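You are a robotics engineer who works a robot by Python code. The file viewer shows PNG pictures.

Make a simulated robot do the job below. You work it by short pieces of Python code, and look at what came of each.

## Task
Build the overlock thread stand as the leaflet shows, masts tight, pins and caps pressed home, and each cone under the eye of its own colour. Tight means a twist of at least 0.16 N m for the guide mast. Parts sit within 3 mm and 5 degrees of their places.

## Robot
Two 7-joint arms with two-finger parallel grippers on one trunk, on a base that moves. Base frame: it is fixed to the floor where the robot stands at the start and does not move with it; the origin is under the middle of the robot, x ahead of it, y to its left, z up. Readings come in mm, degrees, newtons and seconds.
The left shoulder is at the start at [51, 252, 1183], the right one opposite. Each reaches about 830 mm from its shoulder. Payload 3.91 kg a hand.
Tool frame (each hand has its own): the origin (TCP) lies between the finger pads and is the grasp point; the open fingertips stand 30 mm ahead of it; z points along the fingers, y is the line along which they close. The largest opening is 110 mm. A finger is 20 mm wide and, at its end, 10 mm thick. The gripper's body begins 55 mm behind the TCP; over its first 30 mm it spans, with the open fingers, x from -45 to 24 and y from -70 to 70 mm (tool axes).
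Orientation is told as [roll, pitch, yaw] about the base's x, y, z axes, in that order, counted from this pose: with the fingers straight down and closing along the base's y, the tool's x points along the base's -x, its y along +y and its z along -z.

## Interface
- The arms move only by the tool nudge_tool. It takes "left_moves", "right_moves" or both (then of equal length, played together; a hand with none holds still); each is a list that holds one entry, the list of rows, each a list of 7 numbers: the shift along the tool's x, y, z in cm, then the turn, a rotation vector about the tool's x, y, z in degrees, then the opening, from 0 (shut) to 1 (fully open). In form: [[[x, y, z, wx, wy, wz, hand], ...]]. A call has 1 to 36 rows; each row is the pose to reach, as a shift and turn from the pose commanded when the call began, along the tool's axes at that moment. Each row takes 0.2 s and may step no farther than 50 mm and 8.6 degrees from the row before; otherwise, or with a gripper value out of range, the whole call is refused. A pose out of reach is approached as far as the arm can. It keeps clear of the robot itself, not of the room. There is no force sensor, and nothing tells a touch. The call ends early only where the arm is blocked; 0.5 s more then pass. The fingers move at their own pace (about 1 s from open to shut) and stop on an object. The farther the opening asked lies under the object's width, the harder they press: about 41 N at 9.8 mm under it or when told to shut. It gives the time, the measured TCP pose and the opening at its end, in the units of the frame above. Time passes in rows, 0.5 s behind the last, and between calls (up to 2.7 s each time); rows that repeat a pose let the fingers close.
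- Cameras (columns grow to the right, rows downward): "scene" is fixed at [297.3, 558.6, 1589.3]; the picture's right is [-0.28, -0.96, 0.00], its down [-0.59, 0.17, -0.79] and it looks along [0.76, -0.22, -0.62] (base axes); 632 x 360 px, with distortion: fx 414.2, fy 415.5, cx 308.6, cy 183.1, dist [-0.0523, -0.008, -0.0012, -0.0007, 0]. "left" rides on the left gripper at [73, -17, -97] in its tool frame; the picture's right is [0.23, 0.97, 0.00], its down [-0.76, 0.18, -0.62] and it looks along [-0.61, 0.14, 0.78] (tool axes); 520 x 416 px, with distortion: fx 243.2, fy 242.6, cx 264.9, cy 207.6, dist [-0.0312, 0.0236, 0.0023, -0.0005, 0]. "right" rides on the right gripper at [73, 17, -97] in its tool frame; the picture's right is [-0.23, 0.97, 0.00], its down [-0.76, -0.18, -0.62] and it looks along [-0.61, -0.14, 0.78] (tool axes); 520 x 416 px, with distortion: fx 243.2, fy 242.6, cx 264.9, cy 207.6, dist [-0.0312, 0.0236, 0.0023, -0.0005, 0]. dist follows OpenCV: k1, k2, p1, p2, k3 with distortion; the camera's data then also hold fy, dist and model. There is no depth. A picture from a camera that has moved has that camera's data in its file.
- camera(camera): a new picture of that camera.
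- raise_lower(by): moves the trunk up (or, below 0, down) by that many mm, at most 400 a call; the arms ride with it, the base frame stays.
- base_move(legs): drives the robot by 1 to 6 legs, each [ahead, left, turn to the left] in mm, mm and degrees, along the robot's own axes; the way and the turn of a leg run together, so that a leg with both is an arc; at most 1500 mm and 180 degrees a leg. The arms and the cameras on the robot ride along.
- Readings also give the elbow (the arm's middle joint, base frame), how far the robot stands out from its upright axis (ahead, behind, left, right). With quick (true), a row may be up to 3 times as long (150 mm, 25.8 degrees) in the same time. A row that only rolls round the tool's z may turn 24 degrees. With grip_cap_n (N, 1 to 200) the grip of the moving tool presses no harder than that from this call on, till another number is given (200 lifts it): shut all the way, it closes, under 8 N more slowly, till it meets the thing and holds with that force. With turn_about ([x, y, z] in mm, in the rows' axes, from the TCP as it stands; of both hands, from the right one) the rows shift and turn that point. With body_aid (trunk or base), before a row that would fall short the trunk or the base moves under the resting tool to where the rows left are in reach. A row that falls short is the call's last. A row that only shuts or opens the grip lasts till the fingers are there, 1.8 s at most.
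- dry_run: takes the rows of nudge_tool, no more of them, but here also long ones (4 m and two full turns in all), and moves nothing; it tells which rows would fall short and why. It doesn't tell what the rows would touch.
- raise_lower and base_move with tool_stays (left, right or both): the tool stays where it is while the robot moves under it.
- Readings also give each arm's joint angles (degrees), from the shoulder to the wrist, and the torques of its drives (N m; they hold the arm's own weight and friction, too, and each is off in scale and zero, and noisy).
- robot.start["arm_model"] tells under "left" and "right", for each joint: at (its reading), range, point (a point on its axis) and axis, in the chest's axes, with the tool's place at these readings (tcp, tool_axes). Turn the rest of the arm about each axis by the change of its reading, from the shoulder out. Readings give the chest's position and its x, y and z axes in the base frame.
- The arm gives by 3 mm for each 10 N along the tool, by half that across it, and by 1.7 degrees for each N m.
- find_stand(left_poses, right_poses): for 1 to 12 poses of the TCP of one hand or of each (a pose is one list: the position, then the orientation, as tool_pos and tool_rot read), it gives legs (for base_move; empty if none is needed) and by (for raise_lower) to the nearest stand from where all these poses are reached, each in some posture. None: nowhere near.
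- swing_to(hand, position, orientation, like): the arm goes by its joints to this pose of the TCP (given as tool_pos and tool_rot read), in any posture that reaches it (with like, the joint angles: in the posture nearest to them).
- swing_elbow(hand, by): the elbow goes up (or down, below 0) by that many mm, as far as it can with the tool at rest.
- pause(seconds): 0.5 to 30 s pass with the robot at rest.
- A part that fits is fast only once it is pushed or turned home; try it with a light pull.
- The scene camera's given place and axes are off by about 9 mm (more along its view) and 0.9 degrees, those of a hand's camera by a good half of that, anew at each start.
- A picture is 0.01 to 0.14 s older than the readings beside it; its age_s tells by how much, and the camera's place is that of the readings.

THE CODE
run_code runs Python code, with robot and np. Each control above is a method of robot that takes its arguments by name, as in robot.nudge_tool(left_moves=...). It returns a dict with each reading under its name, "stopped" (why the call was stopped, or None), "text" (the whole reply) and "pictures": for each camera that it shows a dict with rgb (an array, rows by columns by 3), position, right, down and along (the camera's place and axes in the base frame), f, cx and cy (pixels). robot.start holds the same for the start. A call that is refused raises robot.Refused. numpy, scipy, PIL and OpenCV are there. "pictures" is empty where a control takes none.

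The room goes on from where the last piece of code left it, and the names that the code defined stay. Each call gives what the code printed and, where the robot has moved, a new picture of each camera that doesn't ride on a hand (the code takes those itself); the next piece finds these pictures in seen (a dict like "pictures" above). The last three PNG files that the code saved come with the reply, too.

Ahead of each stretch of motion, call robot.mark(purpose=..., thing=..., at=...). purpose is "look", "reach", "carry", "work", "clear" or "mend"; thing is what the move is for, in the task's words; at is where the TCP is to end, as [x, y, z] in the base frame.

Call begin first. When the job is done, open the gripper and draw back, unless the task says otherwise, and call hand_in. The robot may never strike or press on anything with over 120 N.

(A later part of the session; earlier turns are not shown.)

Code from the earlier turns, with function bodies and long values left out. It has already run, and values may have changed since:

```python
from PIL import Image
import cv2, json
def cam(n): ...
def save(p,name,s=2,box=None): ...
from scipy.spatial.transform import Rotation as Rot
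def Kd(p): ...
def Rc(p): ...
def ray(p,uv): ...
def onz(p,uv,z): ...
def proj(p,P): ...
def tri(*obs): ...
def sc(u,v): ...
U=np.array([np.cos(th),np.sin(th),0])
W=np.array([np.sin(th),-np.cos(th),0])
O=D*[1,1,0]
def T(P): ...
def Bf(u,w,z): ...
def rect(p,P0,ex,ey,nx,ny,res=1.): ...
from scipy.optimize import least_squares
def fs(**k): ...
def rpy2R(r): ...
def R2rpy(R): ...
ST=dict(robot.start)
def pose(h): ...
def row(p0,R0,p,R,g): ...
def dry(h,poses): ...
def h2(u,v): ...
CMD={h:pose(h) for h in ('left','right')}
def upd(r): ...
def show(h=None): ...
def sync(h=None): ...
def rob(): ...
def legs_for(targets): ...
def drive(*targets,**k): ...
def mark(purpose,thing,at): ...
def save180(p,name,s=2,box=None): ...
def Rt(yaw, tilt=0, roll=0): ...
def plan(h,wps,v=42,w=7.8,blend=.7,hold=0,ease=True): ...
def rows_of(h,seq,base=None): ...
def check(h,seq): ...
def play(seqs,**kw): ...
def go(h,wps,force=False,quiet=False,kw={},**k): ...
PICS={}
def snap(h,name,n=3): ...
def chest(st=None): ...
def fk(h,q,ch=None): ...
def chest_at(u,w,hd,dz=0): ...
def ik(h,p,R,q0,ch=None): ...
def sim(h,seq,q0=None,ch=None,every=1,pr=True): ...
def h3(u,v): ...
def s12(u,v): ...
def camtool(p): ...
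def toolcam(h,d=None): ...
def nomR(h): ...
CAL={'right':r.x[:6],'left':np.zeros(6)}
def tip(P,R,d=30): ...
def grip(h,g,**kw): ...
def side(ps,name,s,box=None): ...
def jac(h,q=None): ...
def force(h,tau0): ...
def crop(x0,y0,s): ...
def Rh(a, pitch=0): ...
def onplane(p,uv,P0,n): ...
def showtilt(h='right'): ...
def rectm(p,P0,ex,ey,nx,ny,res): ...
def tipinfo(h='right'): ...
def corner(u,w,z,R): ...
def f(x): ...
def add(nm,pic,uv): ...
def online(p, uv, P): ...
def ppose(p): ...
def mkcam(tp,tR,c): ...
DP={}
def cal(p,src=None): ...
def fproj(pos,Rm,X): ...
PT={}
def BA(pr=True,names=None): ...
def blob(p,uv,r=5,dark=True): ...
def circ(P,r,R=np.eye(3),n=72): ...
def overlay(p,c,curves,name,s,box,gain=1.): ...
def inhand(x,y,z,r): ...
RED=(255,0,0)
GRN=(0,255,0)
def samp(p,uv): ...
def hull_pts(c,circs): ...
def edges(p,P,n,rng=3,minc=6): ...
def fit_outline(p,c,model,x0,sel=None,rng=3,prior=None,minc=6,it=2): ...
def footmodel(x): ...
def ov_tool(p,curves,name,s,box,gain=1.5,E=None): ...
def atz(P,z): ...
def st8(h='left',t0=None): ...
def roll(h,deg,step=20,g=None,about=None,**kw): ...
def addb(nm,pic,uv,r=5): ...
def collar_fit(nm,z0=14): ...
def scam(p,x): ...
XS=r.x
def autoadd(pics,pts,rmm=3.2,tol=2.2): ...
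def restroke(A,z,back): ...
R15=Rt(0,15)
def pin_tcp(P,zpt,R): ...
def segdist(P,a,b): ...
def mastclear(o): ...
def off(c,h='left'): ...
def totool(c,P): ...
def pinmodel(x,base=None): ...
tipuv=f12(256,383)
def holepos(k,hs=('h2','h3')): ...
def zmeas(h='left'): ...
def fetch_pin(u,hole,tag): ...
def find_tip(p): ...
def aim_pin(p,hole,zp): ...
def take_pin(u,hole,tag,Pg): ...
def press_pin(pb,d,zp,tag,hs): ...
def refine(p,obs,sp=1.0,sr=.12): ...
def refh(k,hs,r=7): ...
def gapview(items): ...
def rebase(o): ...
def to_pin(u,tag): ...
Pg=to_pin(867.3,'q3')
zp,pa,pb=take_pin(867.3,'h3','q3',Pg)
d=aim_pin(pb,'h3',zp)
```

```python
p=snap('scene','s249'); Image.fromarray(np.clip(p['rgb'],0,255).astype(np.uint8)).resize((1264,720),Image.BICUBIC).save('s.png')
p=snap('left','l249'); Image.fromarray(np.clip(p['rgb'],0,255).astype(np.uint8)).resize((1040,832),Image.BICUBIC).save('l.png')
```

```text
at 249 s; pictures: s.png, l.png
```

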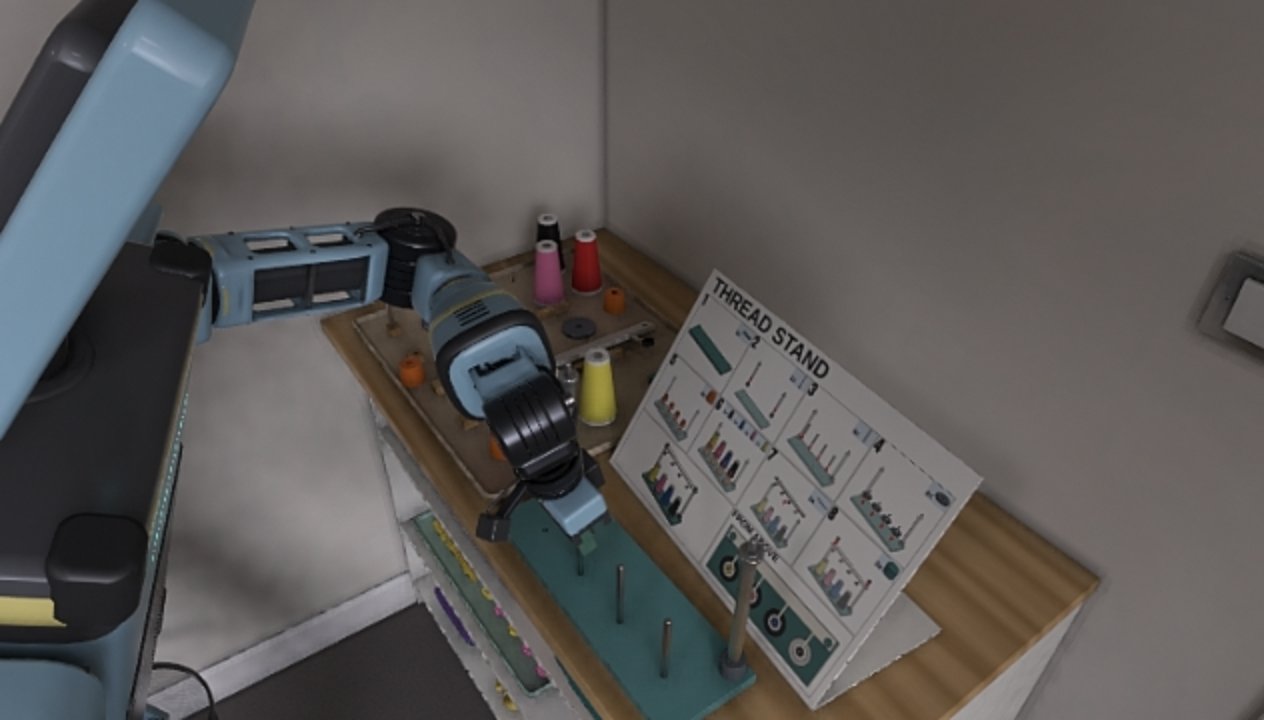

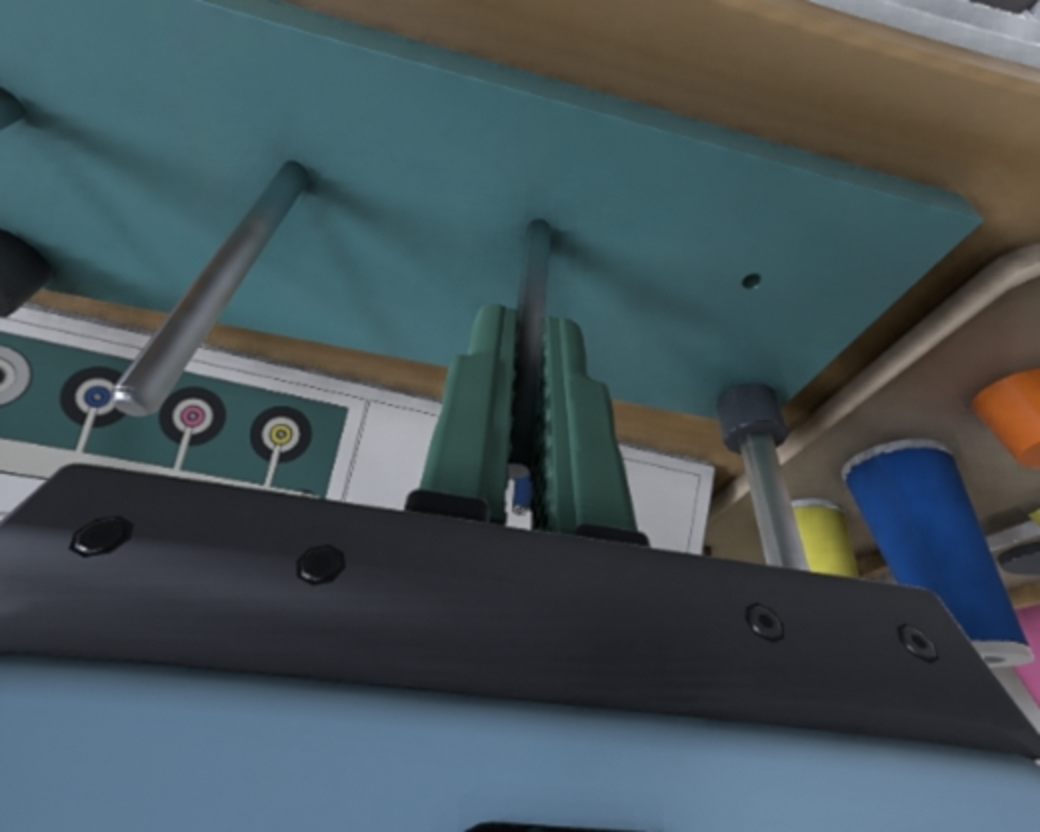

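```python
u=957.3;p,R=CMD['left']; up=T(p)[0]; Pg=pin_tcp(Bf(u,82.5,0),891.5,R15)
wl=[(p+[0,0,45]-6*W,R15,.3,24),(Bf(up+50,50,962),R15),(Bf(max(560,up+90),55,965),R15),(Bf(u-45,72,965),R15),(Pg+[0,0,58],R15,.36),(Pg,R15)]
seq=plan('left',wl,blend=.55); o=sim('left',seq,every=2); print('clear',mastclear(o)); print(check('left',seq)); st8(); print(ST['left_elbow'],T(ST['left_elbow']))
```

```text
0 [365.2  61.8 907.9] e 0.0 elb [ 672.6   34.8 1106.3] wr [ 365.2   12.7 1091.5] [ 97.1  32.4 -88.6 112.2  61.1 -91.1  99.6]
2 [387.9  54.3 949.3] e 0.0 elb [ 695.   35. 1127.] wr [ 387.9    5.2 1132.8] [100.5  36.6 -85.8 118.4  65.8 -94.8 100.2]
4 [465.1  51.7 963. ] e 0.0 elb [ 773.5    9.4 1139.9] wr [ 465.1    2.6 1146.5] [100.9  50.9 -84.4 128.4  67.7 -93.6  96.1]
6 [546.8  54.6 964.6] e 0.0 elb [ 851.6  -42.8 1153. ] wr [ 546.8    5.4 1148.2] [100.2  67.2 -83.8 134.2  68.4 -88.9  86.7]
8 [628.5  58.3 965. ] e 0.0 elb [ 910.9 -113.5 1170.2] wr [ 628.5    9.1 1148.5] [ 99.4  83.4 -83.9 135.6  69.9 -82.   73.5]
10 [710.2  62.2 965. ] e 0.0 elb [ 943.7 -184.9 1187.5] wr [ 710.2   13.1 1148.5] [ 98.9  97.2 -84.8 132.4  73.2 -74.8  57.8]
12 [791.9  66.2 965. ] e 0.0 elb [ 955.9 -239.4 1199.8] wr [ 791.9   17.  1148.5] [ 98.8 107.1 -86.1 125.2  78.2 -69.   40.9]
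14 [873.6  70.2 964.9] e 0.0 elb [ 958.6 -270.2 1204.9] wr [ 873.6   21.  1148.4] [ 99.4 112.5 -87.8 114.5  84.3 -65.5  23.8]
16 [946.6  78.5 951.4] e 0.0 elb [ 958.8 -271.7 1202.1] wr [ 946.6   29.3 1134.9] [100.1 112.6 -91.2 101.1  89.8 -62.3   8.9]
18 [957.3  80.4 899.2] e 0.0 elb [ 958.  -255.7 1196.3] wr [ 957.3   31.3 1082.7] [ 99.  109.6 -99.2  96.7  90.  -53.2   7.1]
clear 128.3612938138146
every row is in reach
T [365.1  66.2 895. ] err [-0.1  2.8 -1.4] rot [-0.   0.1  0.1] fk [ 0.3  0.6 -0.6] w 7.1 tau [18.23, 0.08, 8.48, 2.58, -0.02, 0.09, 0.11] F  q7 99.3
[1165.9, 560.1, 1100.5] [ 673.6   30.7 1100.5]
at 249 s; pictures: scene
```

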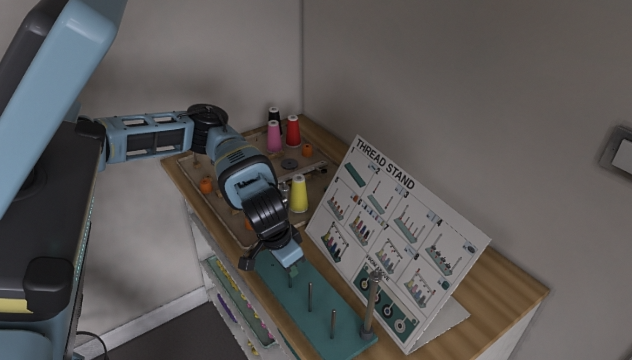

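```python
Pg=to_pin(957.3,'q4'); save(PICS['q40'],'l.png')
```

```text
clear 128.40350332323038 elbow u 958.8844768396099 q2 113.10343647042603
T [957.3  79.6 954. ] err [ 0.  -0.9 -3.2] rot [ 0.2  0.5 -0.1] fk [ 0.7 -0.8 -2.6] w 39.4 tau [1.04, 4.54, 8.74, -0.71, -0.04, 0.14, 0.08] F  q7 5.8
at 255 s; pictures: scene, l3.png, l.png
```

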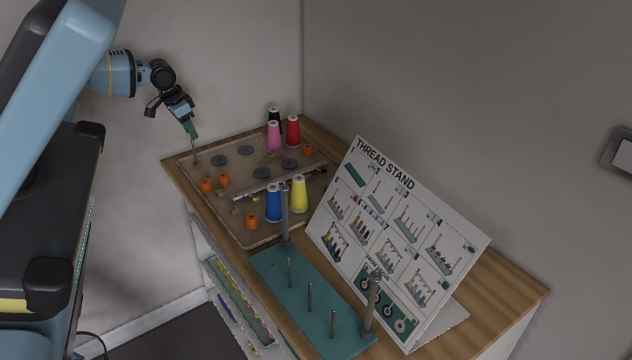

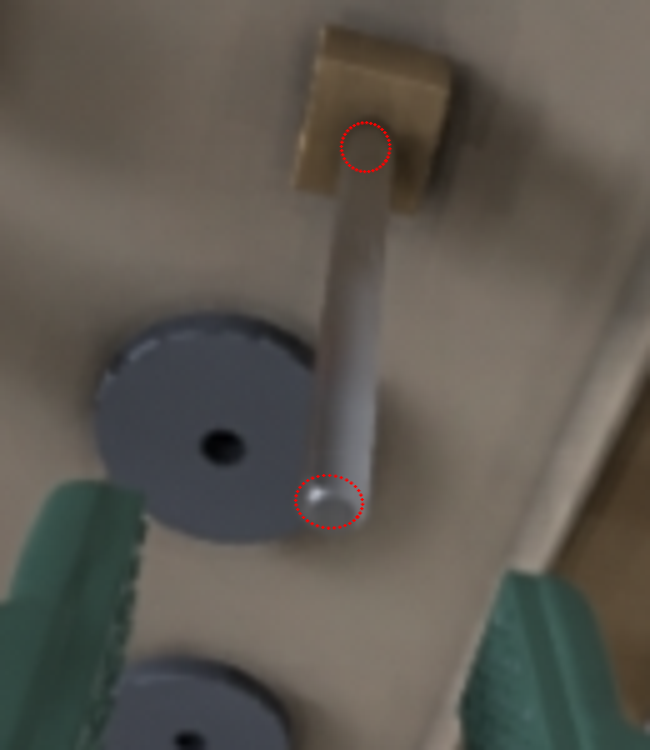

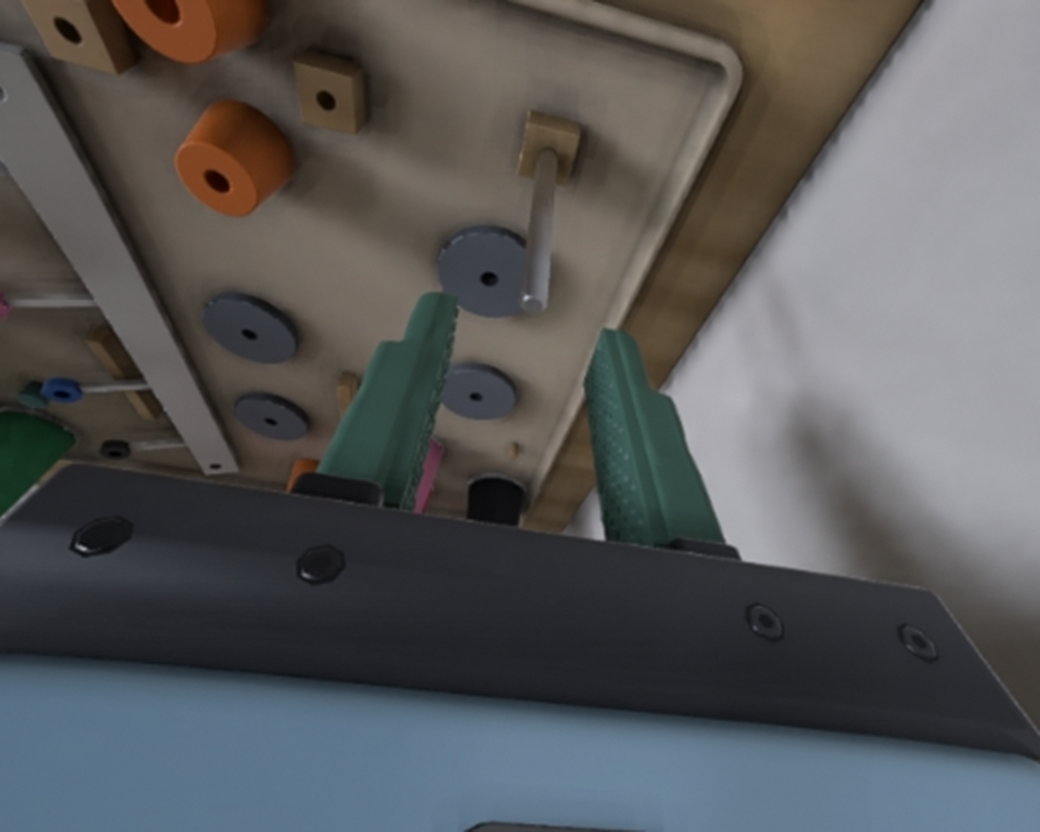

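```python
zp,pa,pb=take_pin(957.3,'h4','q4',Pg)
d=aim_pin(pb,'h4',zp); print(T(d)-T([0,0,0])); save(pb,'l.png')
```

```text
T [956.1  80.3 897.3] err [-1.2 -0.1 -1.9] rot [-0.   0.1 -0.1] fk [-0.6 -0.9 -1.7] w 26.2 tau [1.49, 5.98, 7.6, -0.03, -0.05, 0.11, 0.13] F  q7 6.9
width 7.3
T [446.5  65.2 915. ] err [ 2.  -0.  -0.8] rot [ 0.1  0.4 -0.2] fk [ 1.2 -0.9 -0.6] w 7.3 tau [16.7, 2.18, 7.54, 2.38, -0.15, -0.09, 0.09] F  q7 95.6
match 0.8 tip [446.3  68.  828.6] hole [445.4  66.6 817.5] tcp [446.2  65.4 914.9] zp 896.8
[-0.8 -1.4  0. ]
at 261 s; pictures: scene, l2.png, l.png
```

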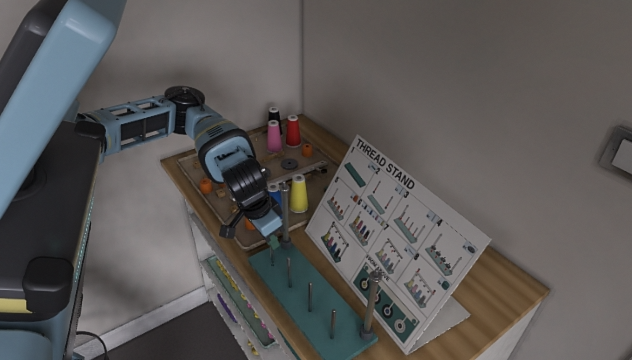

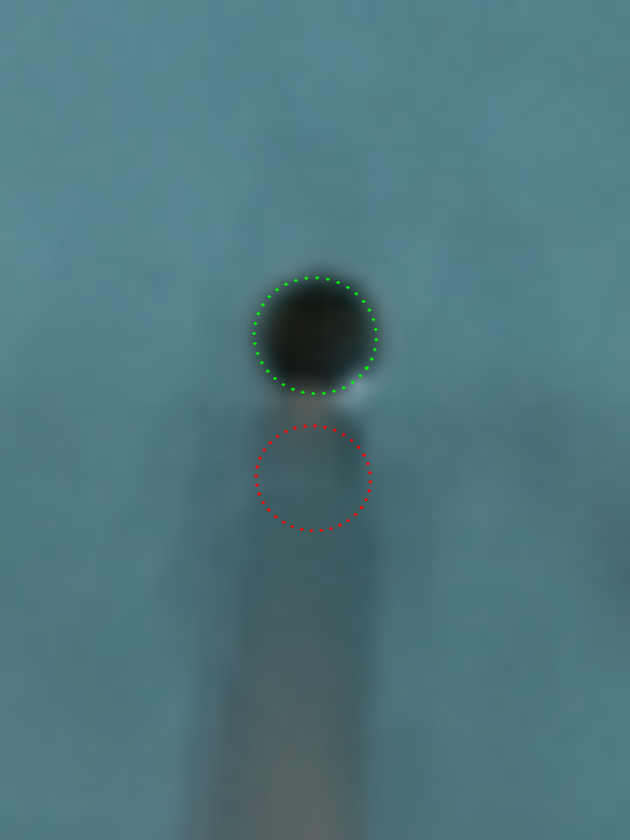

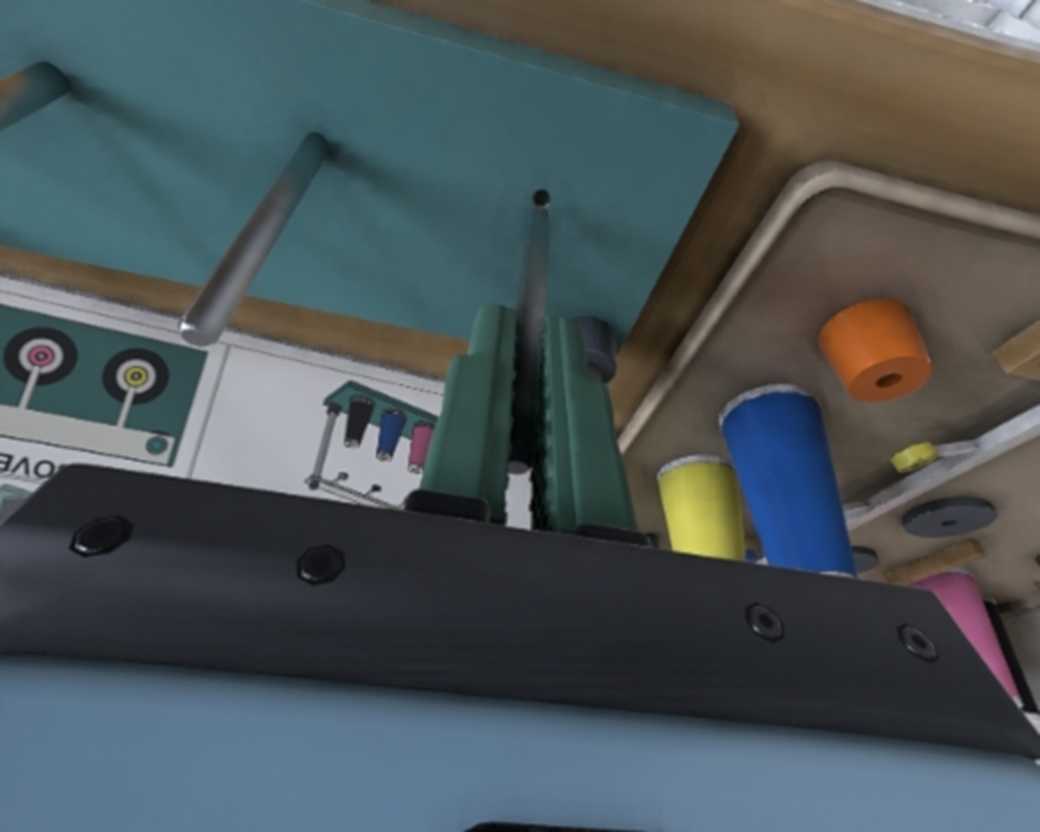

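```python
print([k for k in PICS][-30:]); print(tipuv)
ims=[]
for k in ['p5','q2b','q3b','q4b']:
    if k in PICS:
        p=PICS[k]; uv,mx=find_tip(p); print(k,uv,mx, T(cal(p)['tp']))
        a=p['rgb'][85:130,255:285]; a=np.clip((a-a.mean((0,1)))*4+128,0,255).astype(np.uint8)
        im=cv2.resize(a,None,fx=12,fy=12,interpolation=cv2.INTER_CUBIC)
        cv2.circle(im,(int((uv[0]+.5-255)*12),int((uv[1]+.5-85)*12)),3,(255,0,0),-1); ims.append(im)
Image.fromarray(np.concatenate(ims,1)).save('l.png')
```

```text
['m6', 'p1', 'p2', 'p3', 'p4', 'p5', 'p6', 'p7', 'p8', 'p9', 'p10', 'p11', 'p12', 'q2x', 'q2a', 'q2b', 'q2c', 'q2d', 'q2e', 'q30', 'q3a', 'q3b', 'q3c', 'q3d', 'q3e', 's249', 'l249', 'q40', 'q4a', 'q4b']
(268.875, 106.45833333333333)
p5 [268.9 106.5] 0.9999513030052185 [205.6  69.9 919.2]
q2b [269.2 105.5] 0.9653080105781555 [282.5  63.7 923.6]
q3b [269.8 106.7] 0.9610710144042969 [364.   66.5 915.7]
q4b [269.9 108.7] 0.8008565306663513 [446.2  65.4 914.9]
at 261 s; pictures: l.png
```

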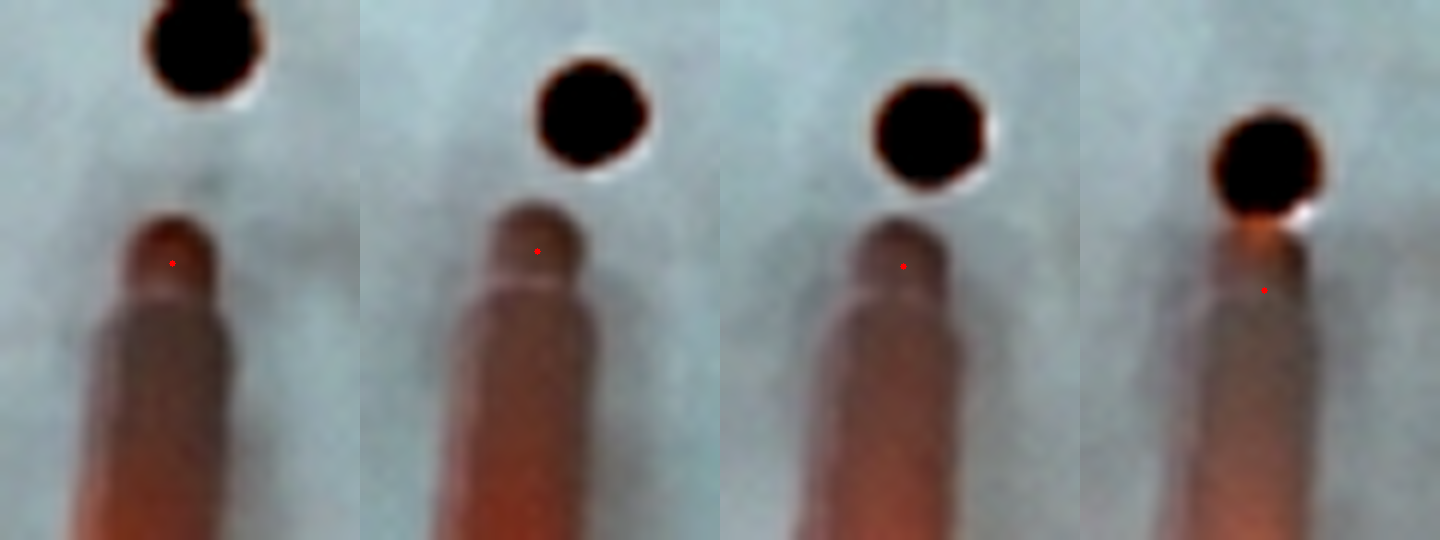

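```python
c=cal(pb); tipw=onz(c,(269.6,106.5),c['tp'][2]-(zp-810.5)); hb=blob(pb,proj(c,PT['h4'])[0],6); hw=onz(c,np.array(hb)+[0,.1],817.5)
d=hw-tipw; d[2]=0; print(T(tipw),T(hw),hb)
press_pin(pb,d,zp,'q4',())
```

```text
[445.7  66.4 828.6] [445.5  66.7 817.5] (np.float64(270.0144364266852), np.float64(98.53883939650962))
T [445.8  64.8 900.6] err [ 1.5 -0.8  1.9] rot [ 0.4  0.5 -0.2] fk [1.6 0.7 2. ] w 7.3 tau [13.32, 2.07, 6.09, 0.83, -0.61, 0.26, 0.12] F [ -2.3   4.6 -10.2] q7 95.3
above seat 5.8
T [445.3  64.1 895.8] err [ 1.  -1.5  9.1] rot [ 0.2  0.3 -0.2] fk [ 1.4 -1.5  9.8] w 7.3 tau [8.23, 1.08, 3.11, -0.35, -0.41, 0.59, 0.21] F [ -4.3   6.5 -23.2] q7 95.3
above seat 1.3
T [445.5  64.7 895.9] err [ 1.2 -0.9 -1.8] rot [ 0.7  0.5 -0.2] fk [ 1.2  0.8 -0.3] w 7.3 tau [18.14, 2.86, 9.91, 1.64, -0.9, -0.22, 0.04] F [0.2 3.2 3.3] q7 95.2
pull: above seat 1.7
c []
d []
e []
at 264 s; pictures: scene, l.png
```

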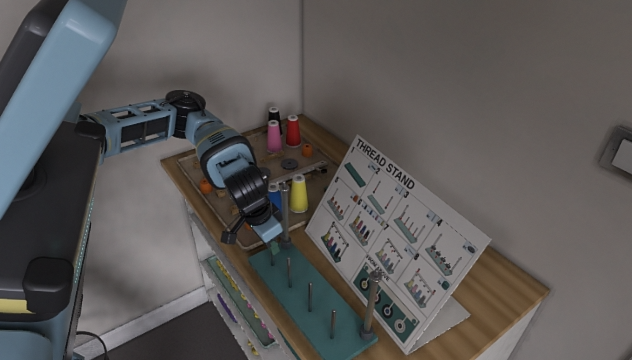

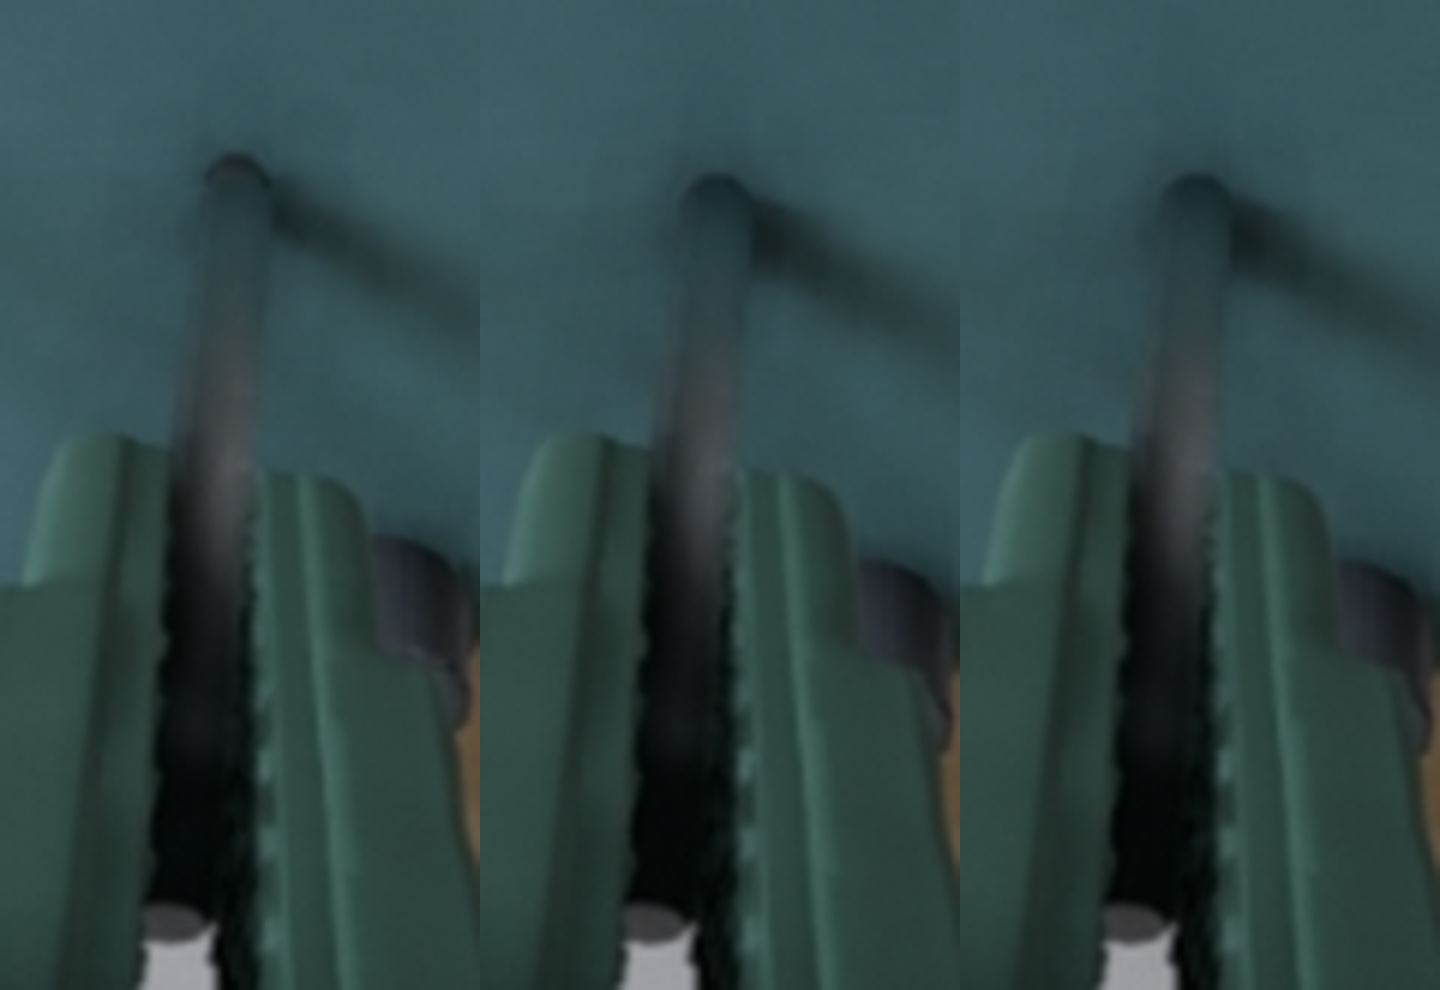

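```python
ims=[]
for k in ['p12','q2c','q2e','q3c','q3e','q4c','q4e']:
    p=PICS[k]; print(k,T(cal(p)['tp']), T(fk('left',p['q'])[0]))
    a=p['rgb'][95:130,257:283]; a=np.clip((a-a.mean((0,1)))*4+128,0,255).astype(np.uint8)
    ims.append(cv2.resize(a,None,fx=8,fy=8,interpolation=cv2.INTER_CUBIC))
Image.fromarray(np.concatenate(ims,1)).save('l.png')
for k in ['q2a','q3a','q4a']: print(k,T(cal(PICS[k])['tp']))
p=snap('scene','s264',5); c=scam(p,XS)
overlay(p,c,[(circ(atz(PT[h],911.7),4),RED) for h in ['h1','h2','h3','h4']],'s.png',7,(245,215,385,360),1.5)
```

```text
p12 [204.7  61.3 899.6] [205.8  60.9 891.5]
q2c [285.7  62.9 904.5] [285.4  63.7 904.2]
q2e [285.9  63.1 899.5] [285.6  63.3 899.9]
q3c [365.1  64.8 900.1] [365.8  65.7 900. ]
q3e [364.6  65.9 894.9] [365.1  65.1 895.9]
q4c [445.6  65.1 900.8] [445.5  66.7 901.5]
q4e [445.5  65.2 896.1] [445.5  66.3 897.4]
q2a [776.9  79.2 901.3]
q3a [867.1  80.7 896.5]
q4a [956.4  80.4 896.9]
at 264 s; pictures: l.png, s.png
```

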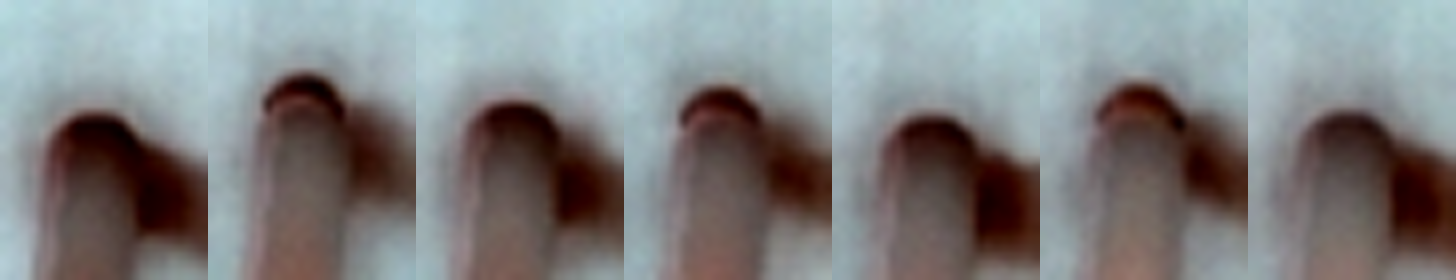

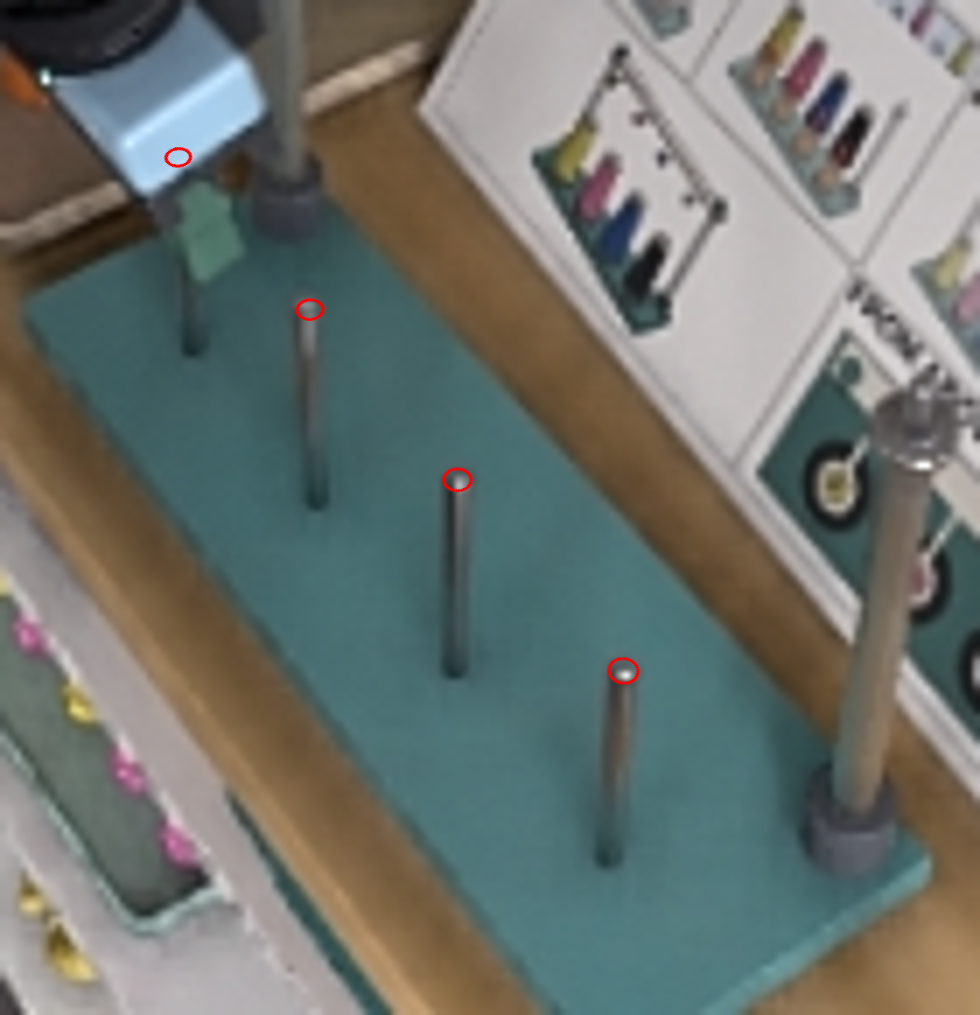

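```python
p=PICS['q40']; c=cal(p)
cur=[]
for k in ['disc1','disc2','disc3','disc4']:
    P=PT[k]; hb=blob(p,proj(c,P)[0],7); print(k,T(P),'hole',T(onz(c,hb,811.7)))
    m=lambda x:[circ(Bf(x[0],x[1],811.7),x[2]),circ(Bf(x[0],x[1],802),x[2])]
    x,res,E=fit_outline(p,c,m,[*T(P)[:2],30],sel=lambda P_,n:~((P_[:,0]>258)&(k=='disc3'))); print(x,res)
    cur+= [(q,RED) for q in m(x)]+[(circ(onz(c,hb,811.7),5),GRN)]
overlay(p,c,cur,'l.png',7,(90,100,290,230),1.3)
overlay(p,c,[],'l2.png',20,(225,122,280,162),1.5)
```

```text
disc1 [800.5 238.3 812.1] hole [799.5 240.2 811.7]
[800.4 238.6  28.7] 0.13275374143664745
disc2 [793.4 339.3 812.1] hole [792.5 340.9 811.7]
[792.2 341.7  26.5] 0.15652764344239617
disc3 [943.  155.9 812.5] hole [943.  157.  811.7]
[944.1 155.6  29. ] 0.18628725502307458
disc4 [949.1 259.4 812.8] hole [948.9 260.6 811.7]
[949.2 261.7  26.8] 0.17749427312035027
at 264 s; pictures: l.png, l2.png
```

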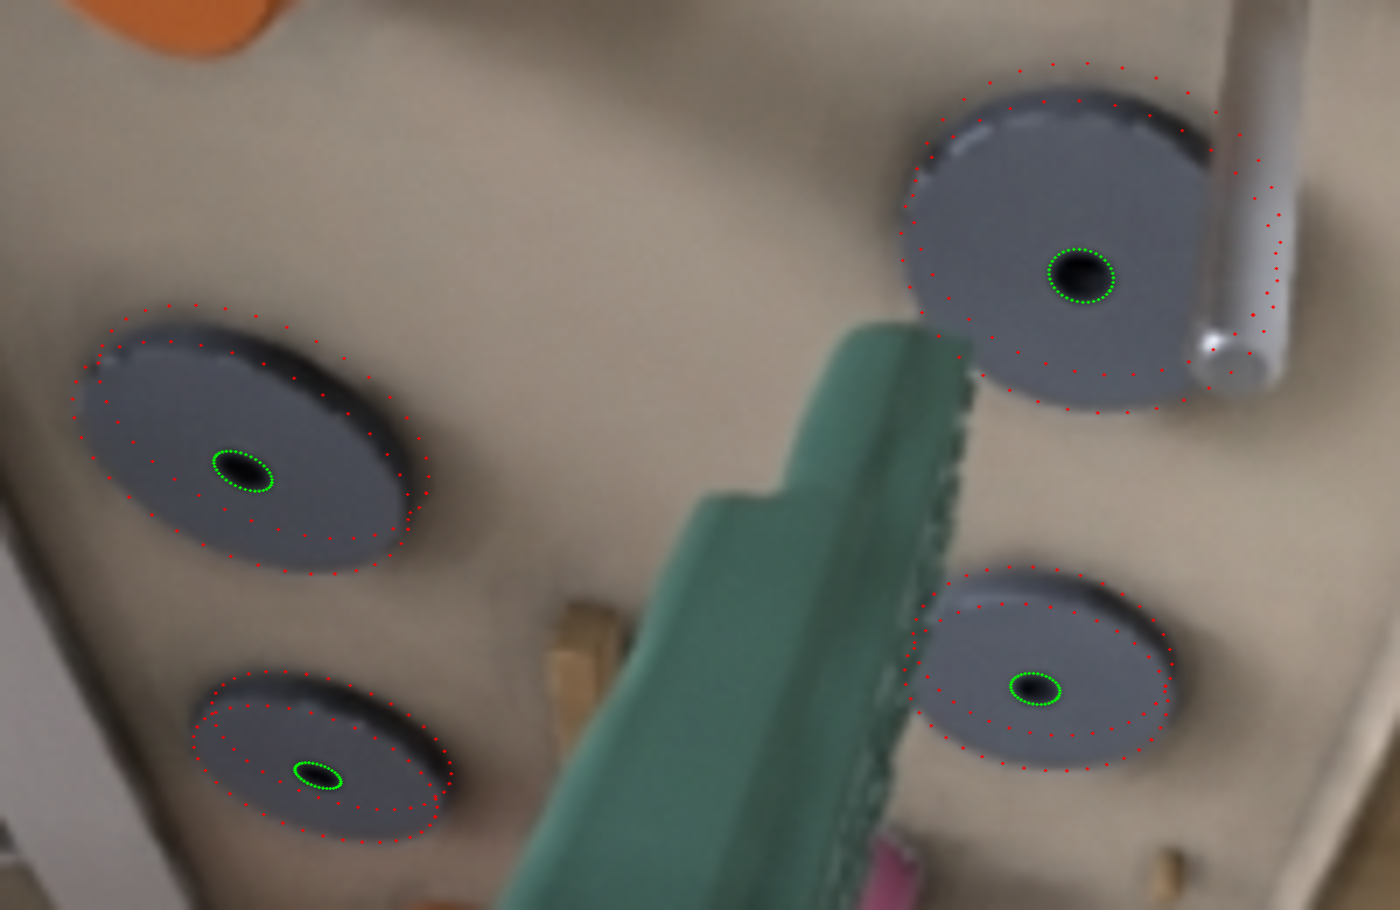

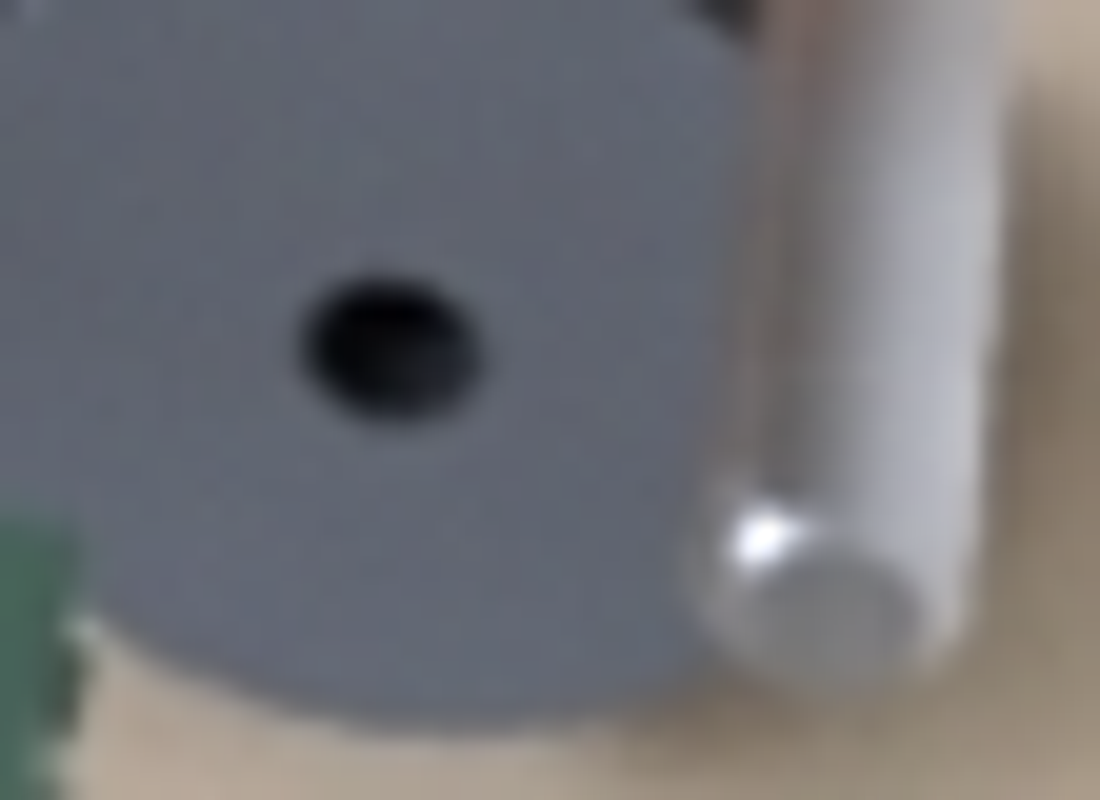

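```python
def mdisc(x): return [circ(Bf(x[0],x[1],x[4]),x[2]),circ(Bf(x[0],x[1],x[4]-x[3]),x[2])]
print(len(PICS), [k for k in PICS if PICS[k].get('h')=='left'])
for k in ['q40','q30','q2x','q4a','q3a','q2a','p1','p2']:
    p=PICS[k]; c=cal(p); print(k,T(c['tp']),[np.round(proj(c,PT[d])[0]).tolist() for d in ['disc1','disc2','disc3','disc4']])
side([PICS['q30'],PICS['q3a'],PICS['q4a']],'l.png',1.2)
```

```text
107 ['l2', 'l3', 'l4', 'l5', 'l6', 'l7', 'l8', 'l9', 'l10', 'l11', 'l12', 'l13', 'l14', 'l15', 'l16', 'l17', 'l18', 'l19', 'l20_0', 'l20_1', 'l21', 'l22_0', 'l22_1', 'l22_2', 'l23', 'l24_0', 'l24_1', 'l24_2', 'l25', 'l26_0', 'l26_1', 'l26_2', 'l27', 'l28_0', 'l28_1', 'l28_2', 'm1', 'm2', 'm3', 'm4', 'm5', 'm6', 'p1', 'p2', 'p3', 'p4', 'p5', 'p6', 'p7', 'p8', 'p9', 'p10', 'p11', 'p12', 'q2x', 'q2a', 'q2b', 'q2c', 'q2d', 'q2e', 'q30', 'q3a', 'q3b', 'q3c', 'q3d', 'q3e', 'l249', 'q40', 'q4a', 'q4b', 'q4c', 'q4d', 'q4e']
q40 [957.4  79.8 953.9] [[125.0, 166.0], [135.0, 210.0], [244.0, 139.0], [238.0, 198.0]]
q30 [869.3  81.8 955.4] [[194.0, 177.0], [191.0, 217.0], [322.0, 153.0], [297.0, 207.0]]
q2x [779.2  86.9 937.9] [[260.0, 188.0], [244.0, 224.0], [400.0, 166.0], [357.0, 214.0]]
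q4a [956.4  80.4 896.9] [[104.0, 201.0], [121.0, 241.0], [237.0, 176.0], [232.0, 232.0]]
q3a [867.1  80.7 896.5] [[184.0, 214.0], [182.0, 251.0], [328.0, 194.0], [299.0, 244.0]]
q2a [776.9  79.2 901.3] [[259.0, 224.0], [242.0, 257.0], [407.0, 207.0], [361.0, 251.0]]
p1 [687.6  73.8 964.2] [[322.0, 200.0], [296.0, 233.0], [453.0, 183.0], [404.0, 226.0]]
p2 [687.   78.4 900.1] [[327.0, 237.0], [297.0, 266.0], [479.0, 224.0], [417.0, 262.0]]
at 264 s; pictures: l.png
```

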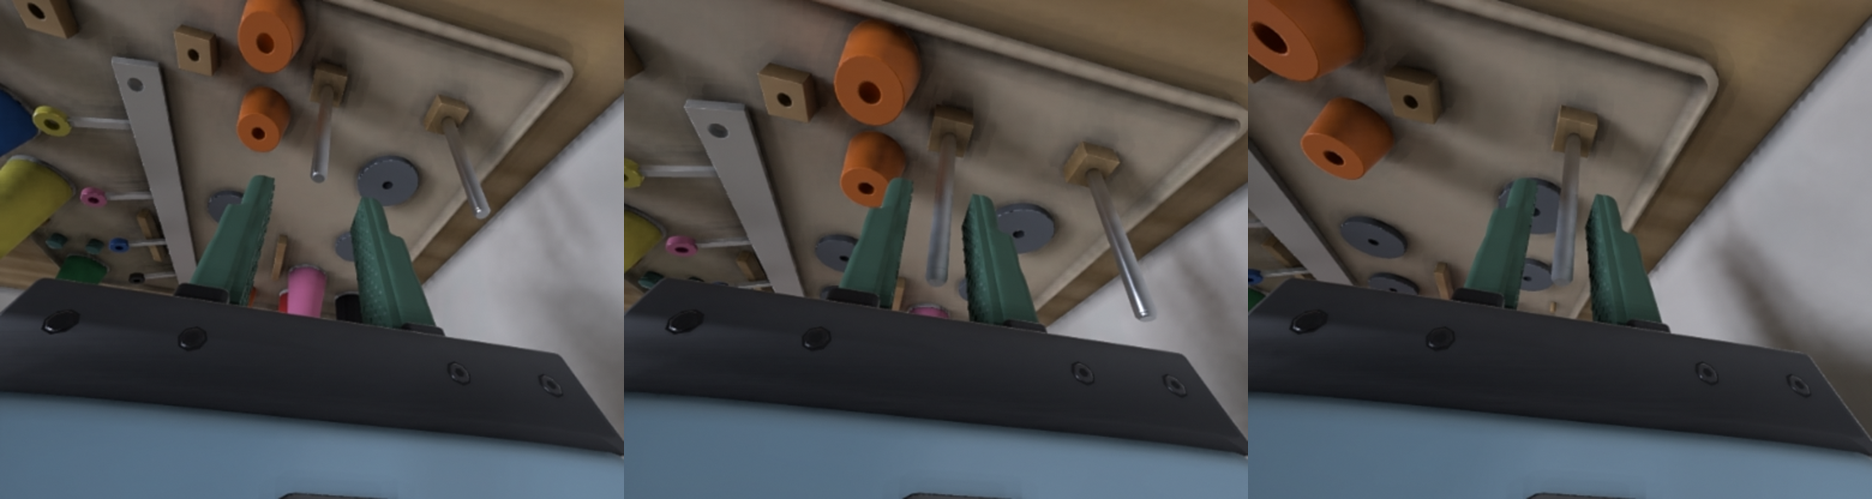

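```python
ims=[]
for k,d in [('q40','disc1'),('q4a','disc1'),('q30','disc3'),('q40','disc4'),('q2x','disc3')]:
    p=PICS[k]; c=cal(p); P=PT[d]; hb=blob(p,proj(c,P)[0],7); H=T(onz(c,hb,812.1))
    m=lambda x:mdisc([x[0],x[1],x[2],x[3],812.1])
    x,res,E=fit_outline(p,c,m,[H[0],H[1],28,6.5],rng=2.5,it=3); print(k,d,H,x.round(2),round(res,2))
    u0,v0=np.round(hb).astype(int); ims.append(overlay(p,c,[(q,RED) for q in m(x)],None,5.5,(u0-36,v0-36,u0+36,v0+30),1.4))
Image.fromarray(np.concatenate(ims,1)).save('l.png')
for d,ks in [('disc1',['q40','q4a','q2x','p1']),('disc3',['q40','q30','q3a','q2x','q2a','p1'])]:
    X,e=tri(*[(cal(PICS[k]),blob(PICS[k],proj(cal(PICS[k]),PT[d])[0],6)) for k in ks]); print(d,T(X),e)
```

```text
q40 disc1 [799.7 239.7 812.1] [800.  239.4  27.6   7.7] 0.12
q4a disc1 [800.  240.2 812.1] [800.2 239.8  27.7   7.6] 0.13
q30 disc3 [944.4 157.6 812.1] [944.5 157.6  27.6   8.2] 0.13
q40 disc4 [948.9 260.1 812.1] [949.2 260.4  27.3   8.2] 0.13
q2x disc3 [941.8 159.7 812.1] [942.7 155.9  27.3  -1.4] 0.12
disc1 [797.8 244.  808.2] [0.5, 1.4, 3.6, 3.3]
disc3 [943.4 158.5 811.4] [1.1, 1.3, 0.9, 1.9, 2.3, 1.8]
at 264 s; pictures: l.png
```

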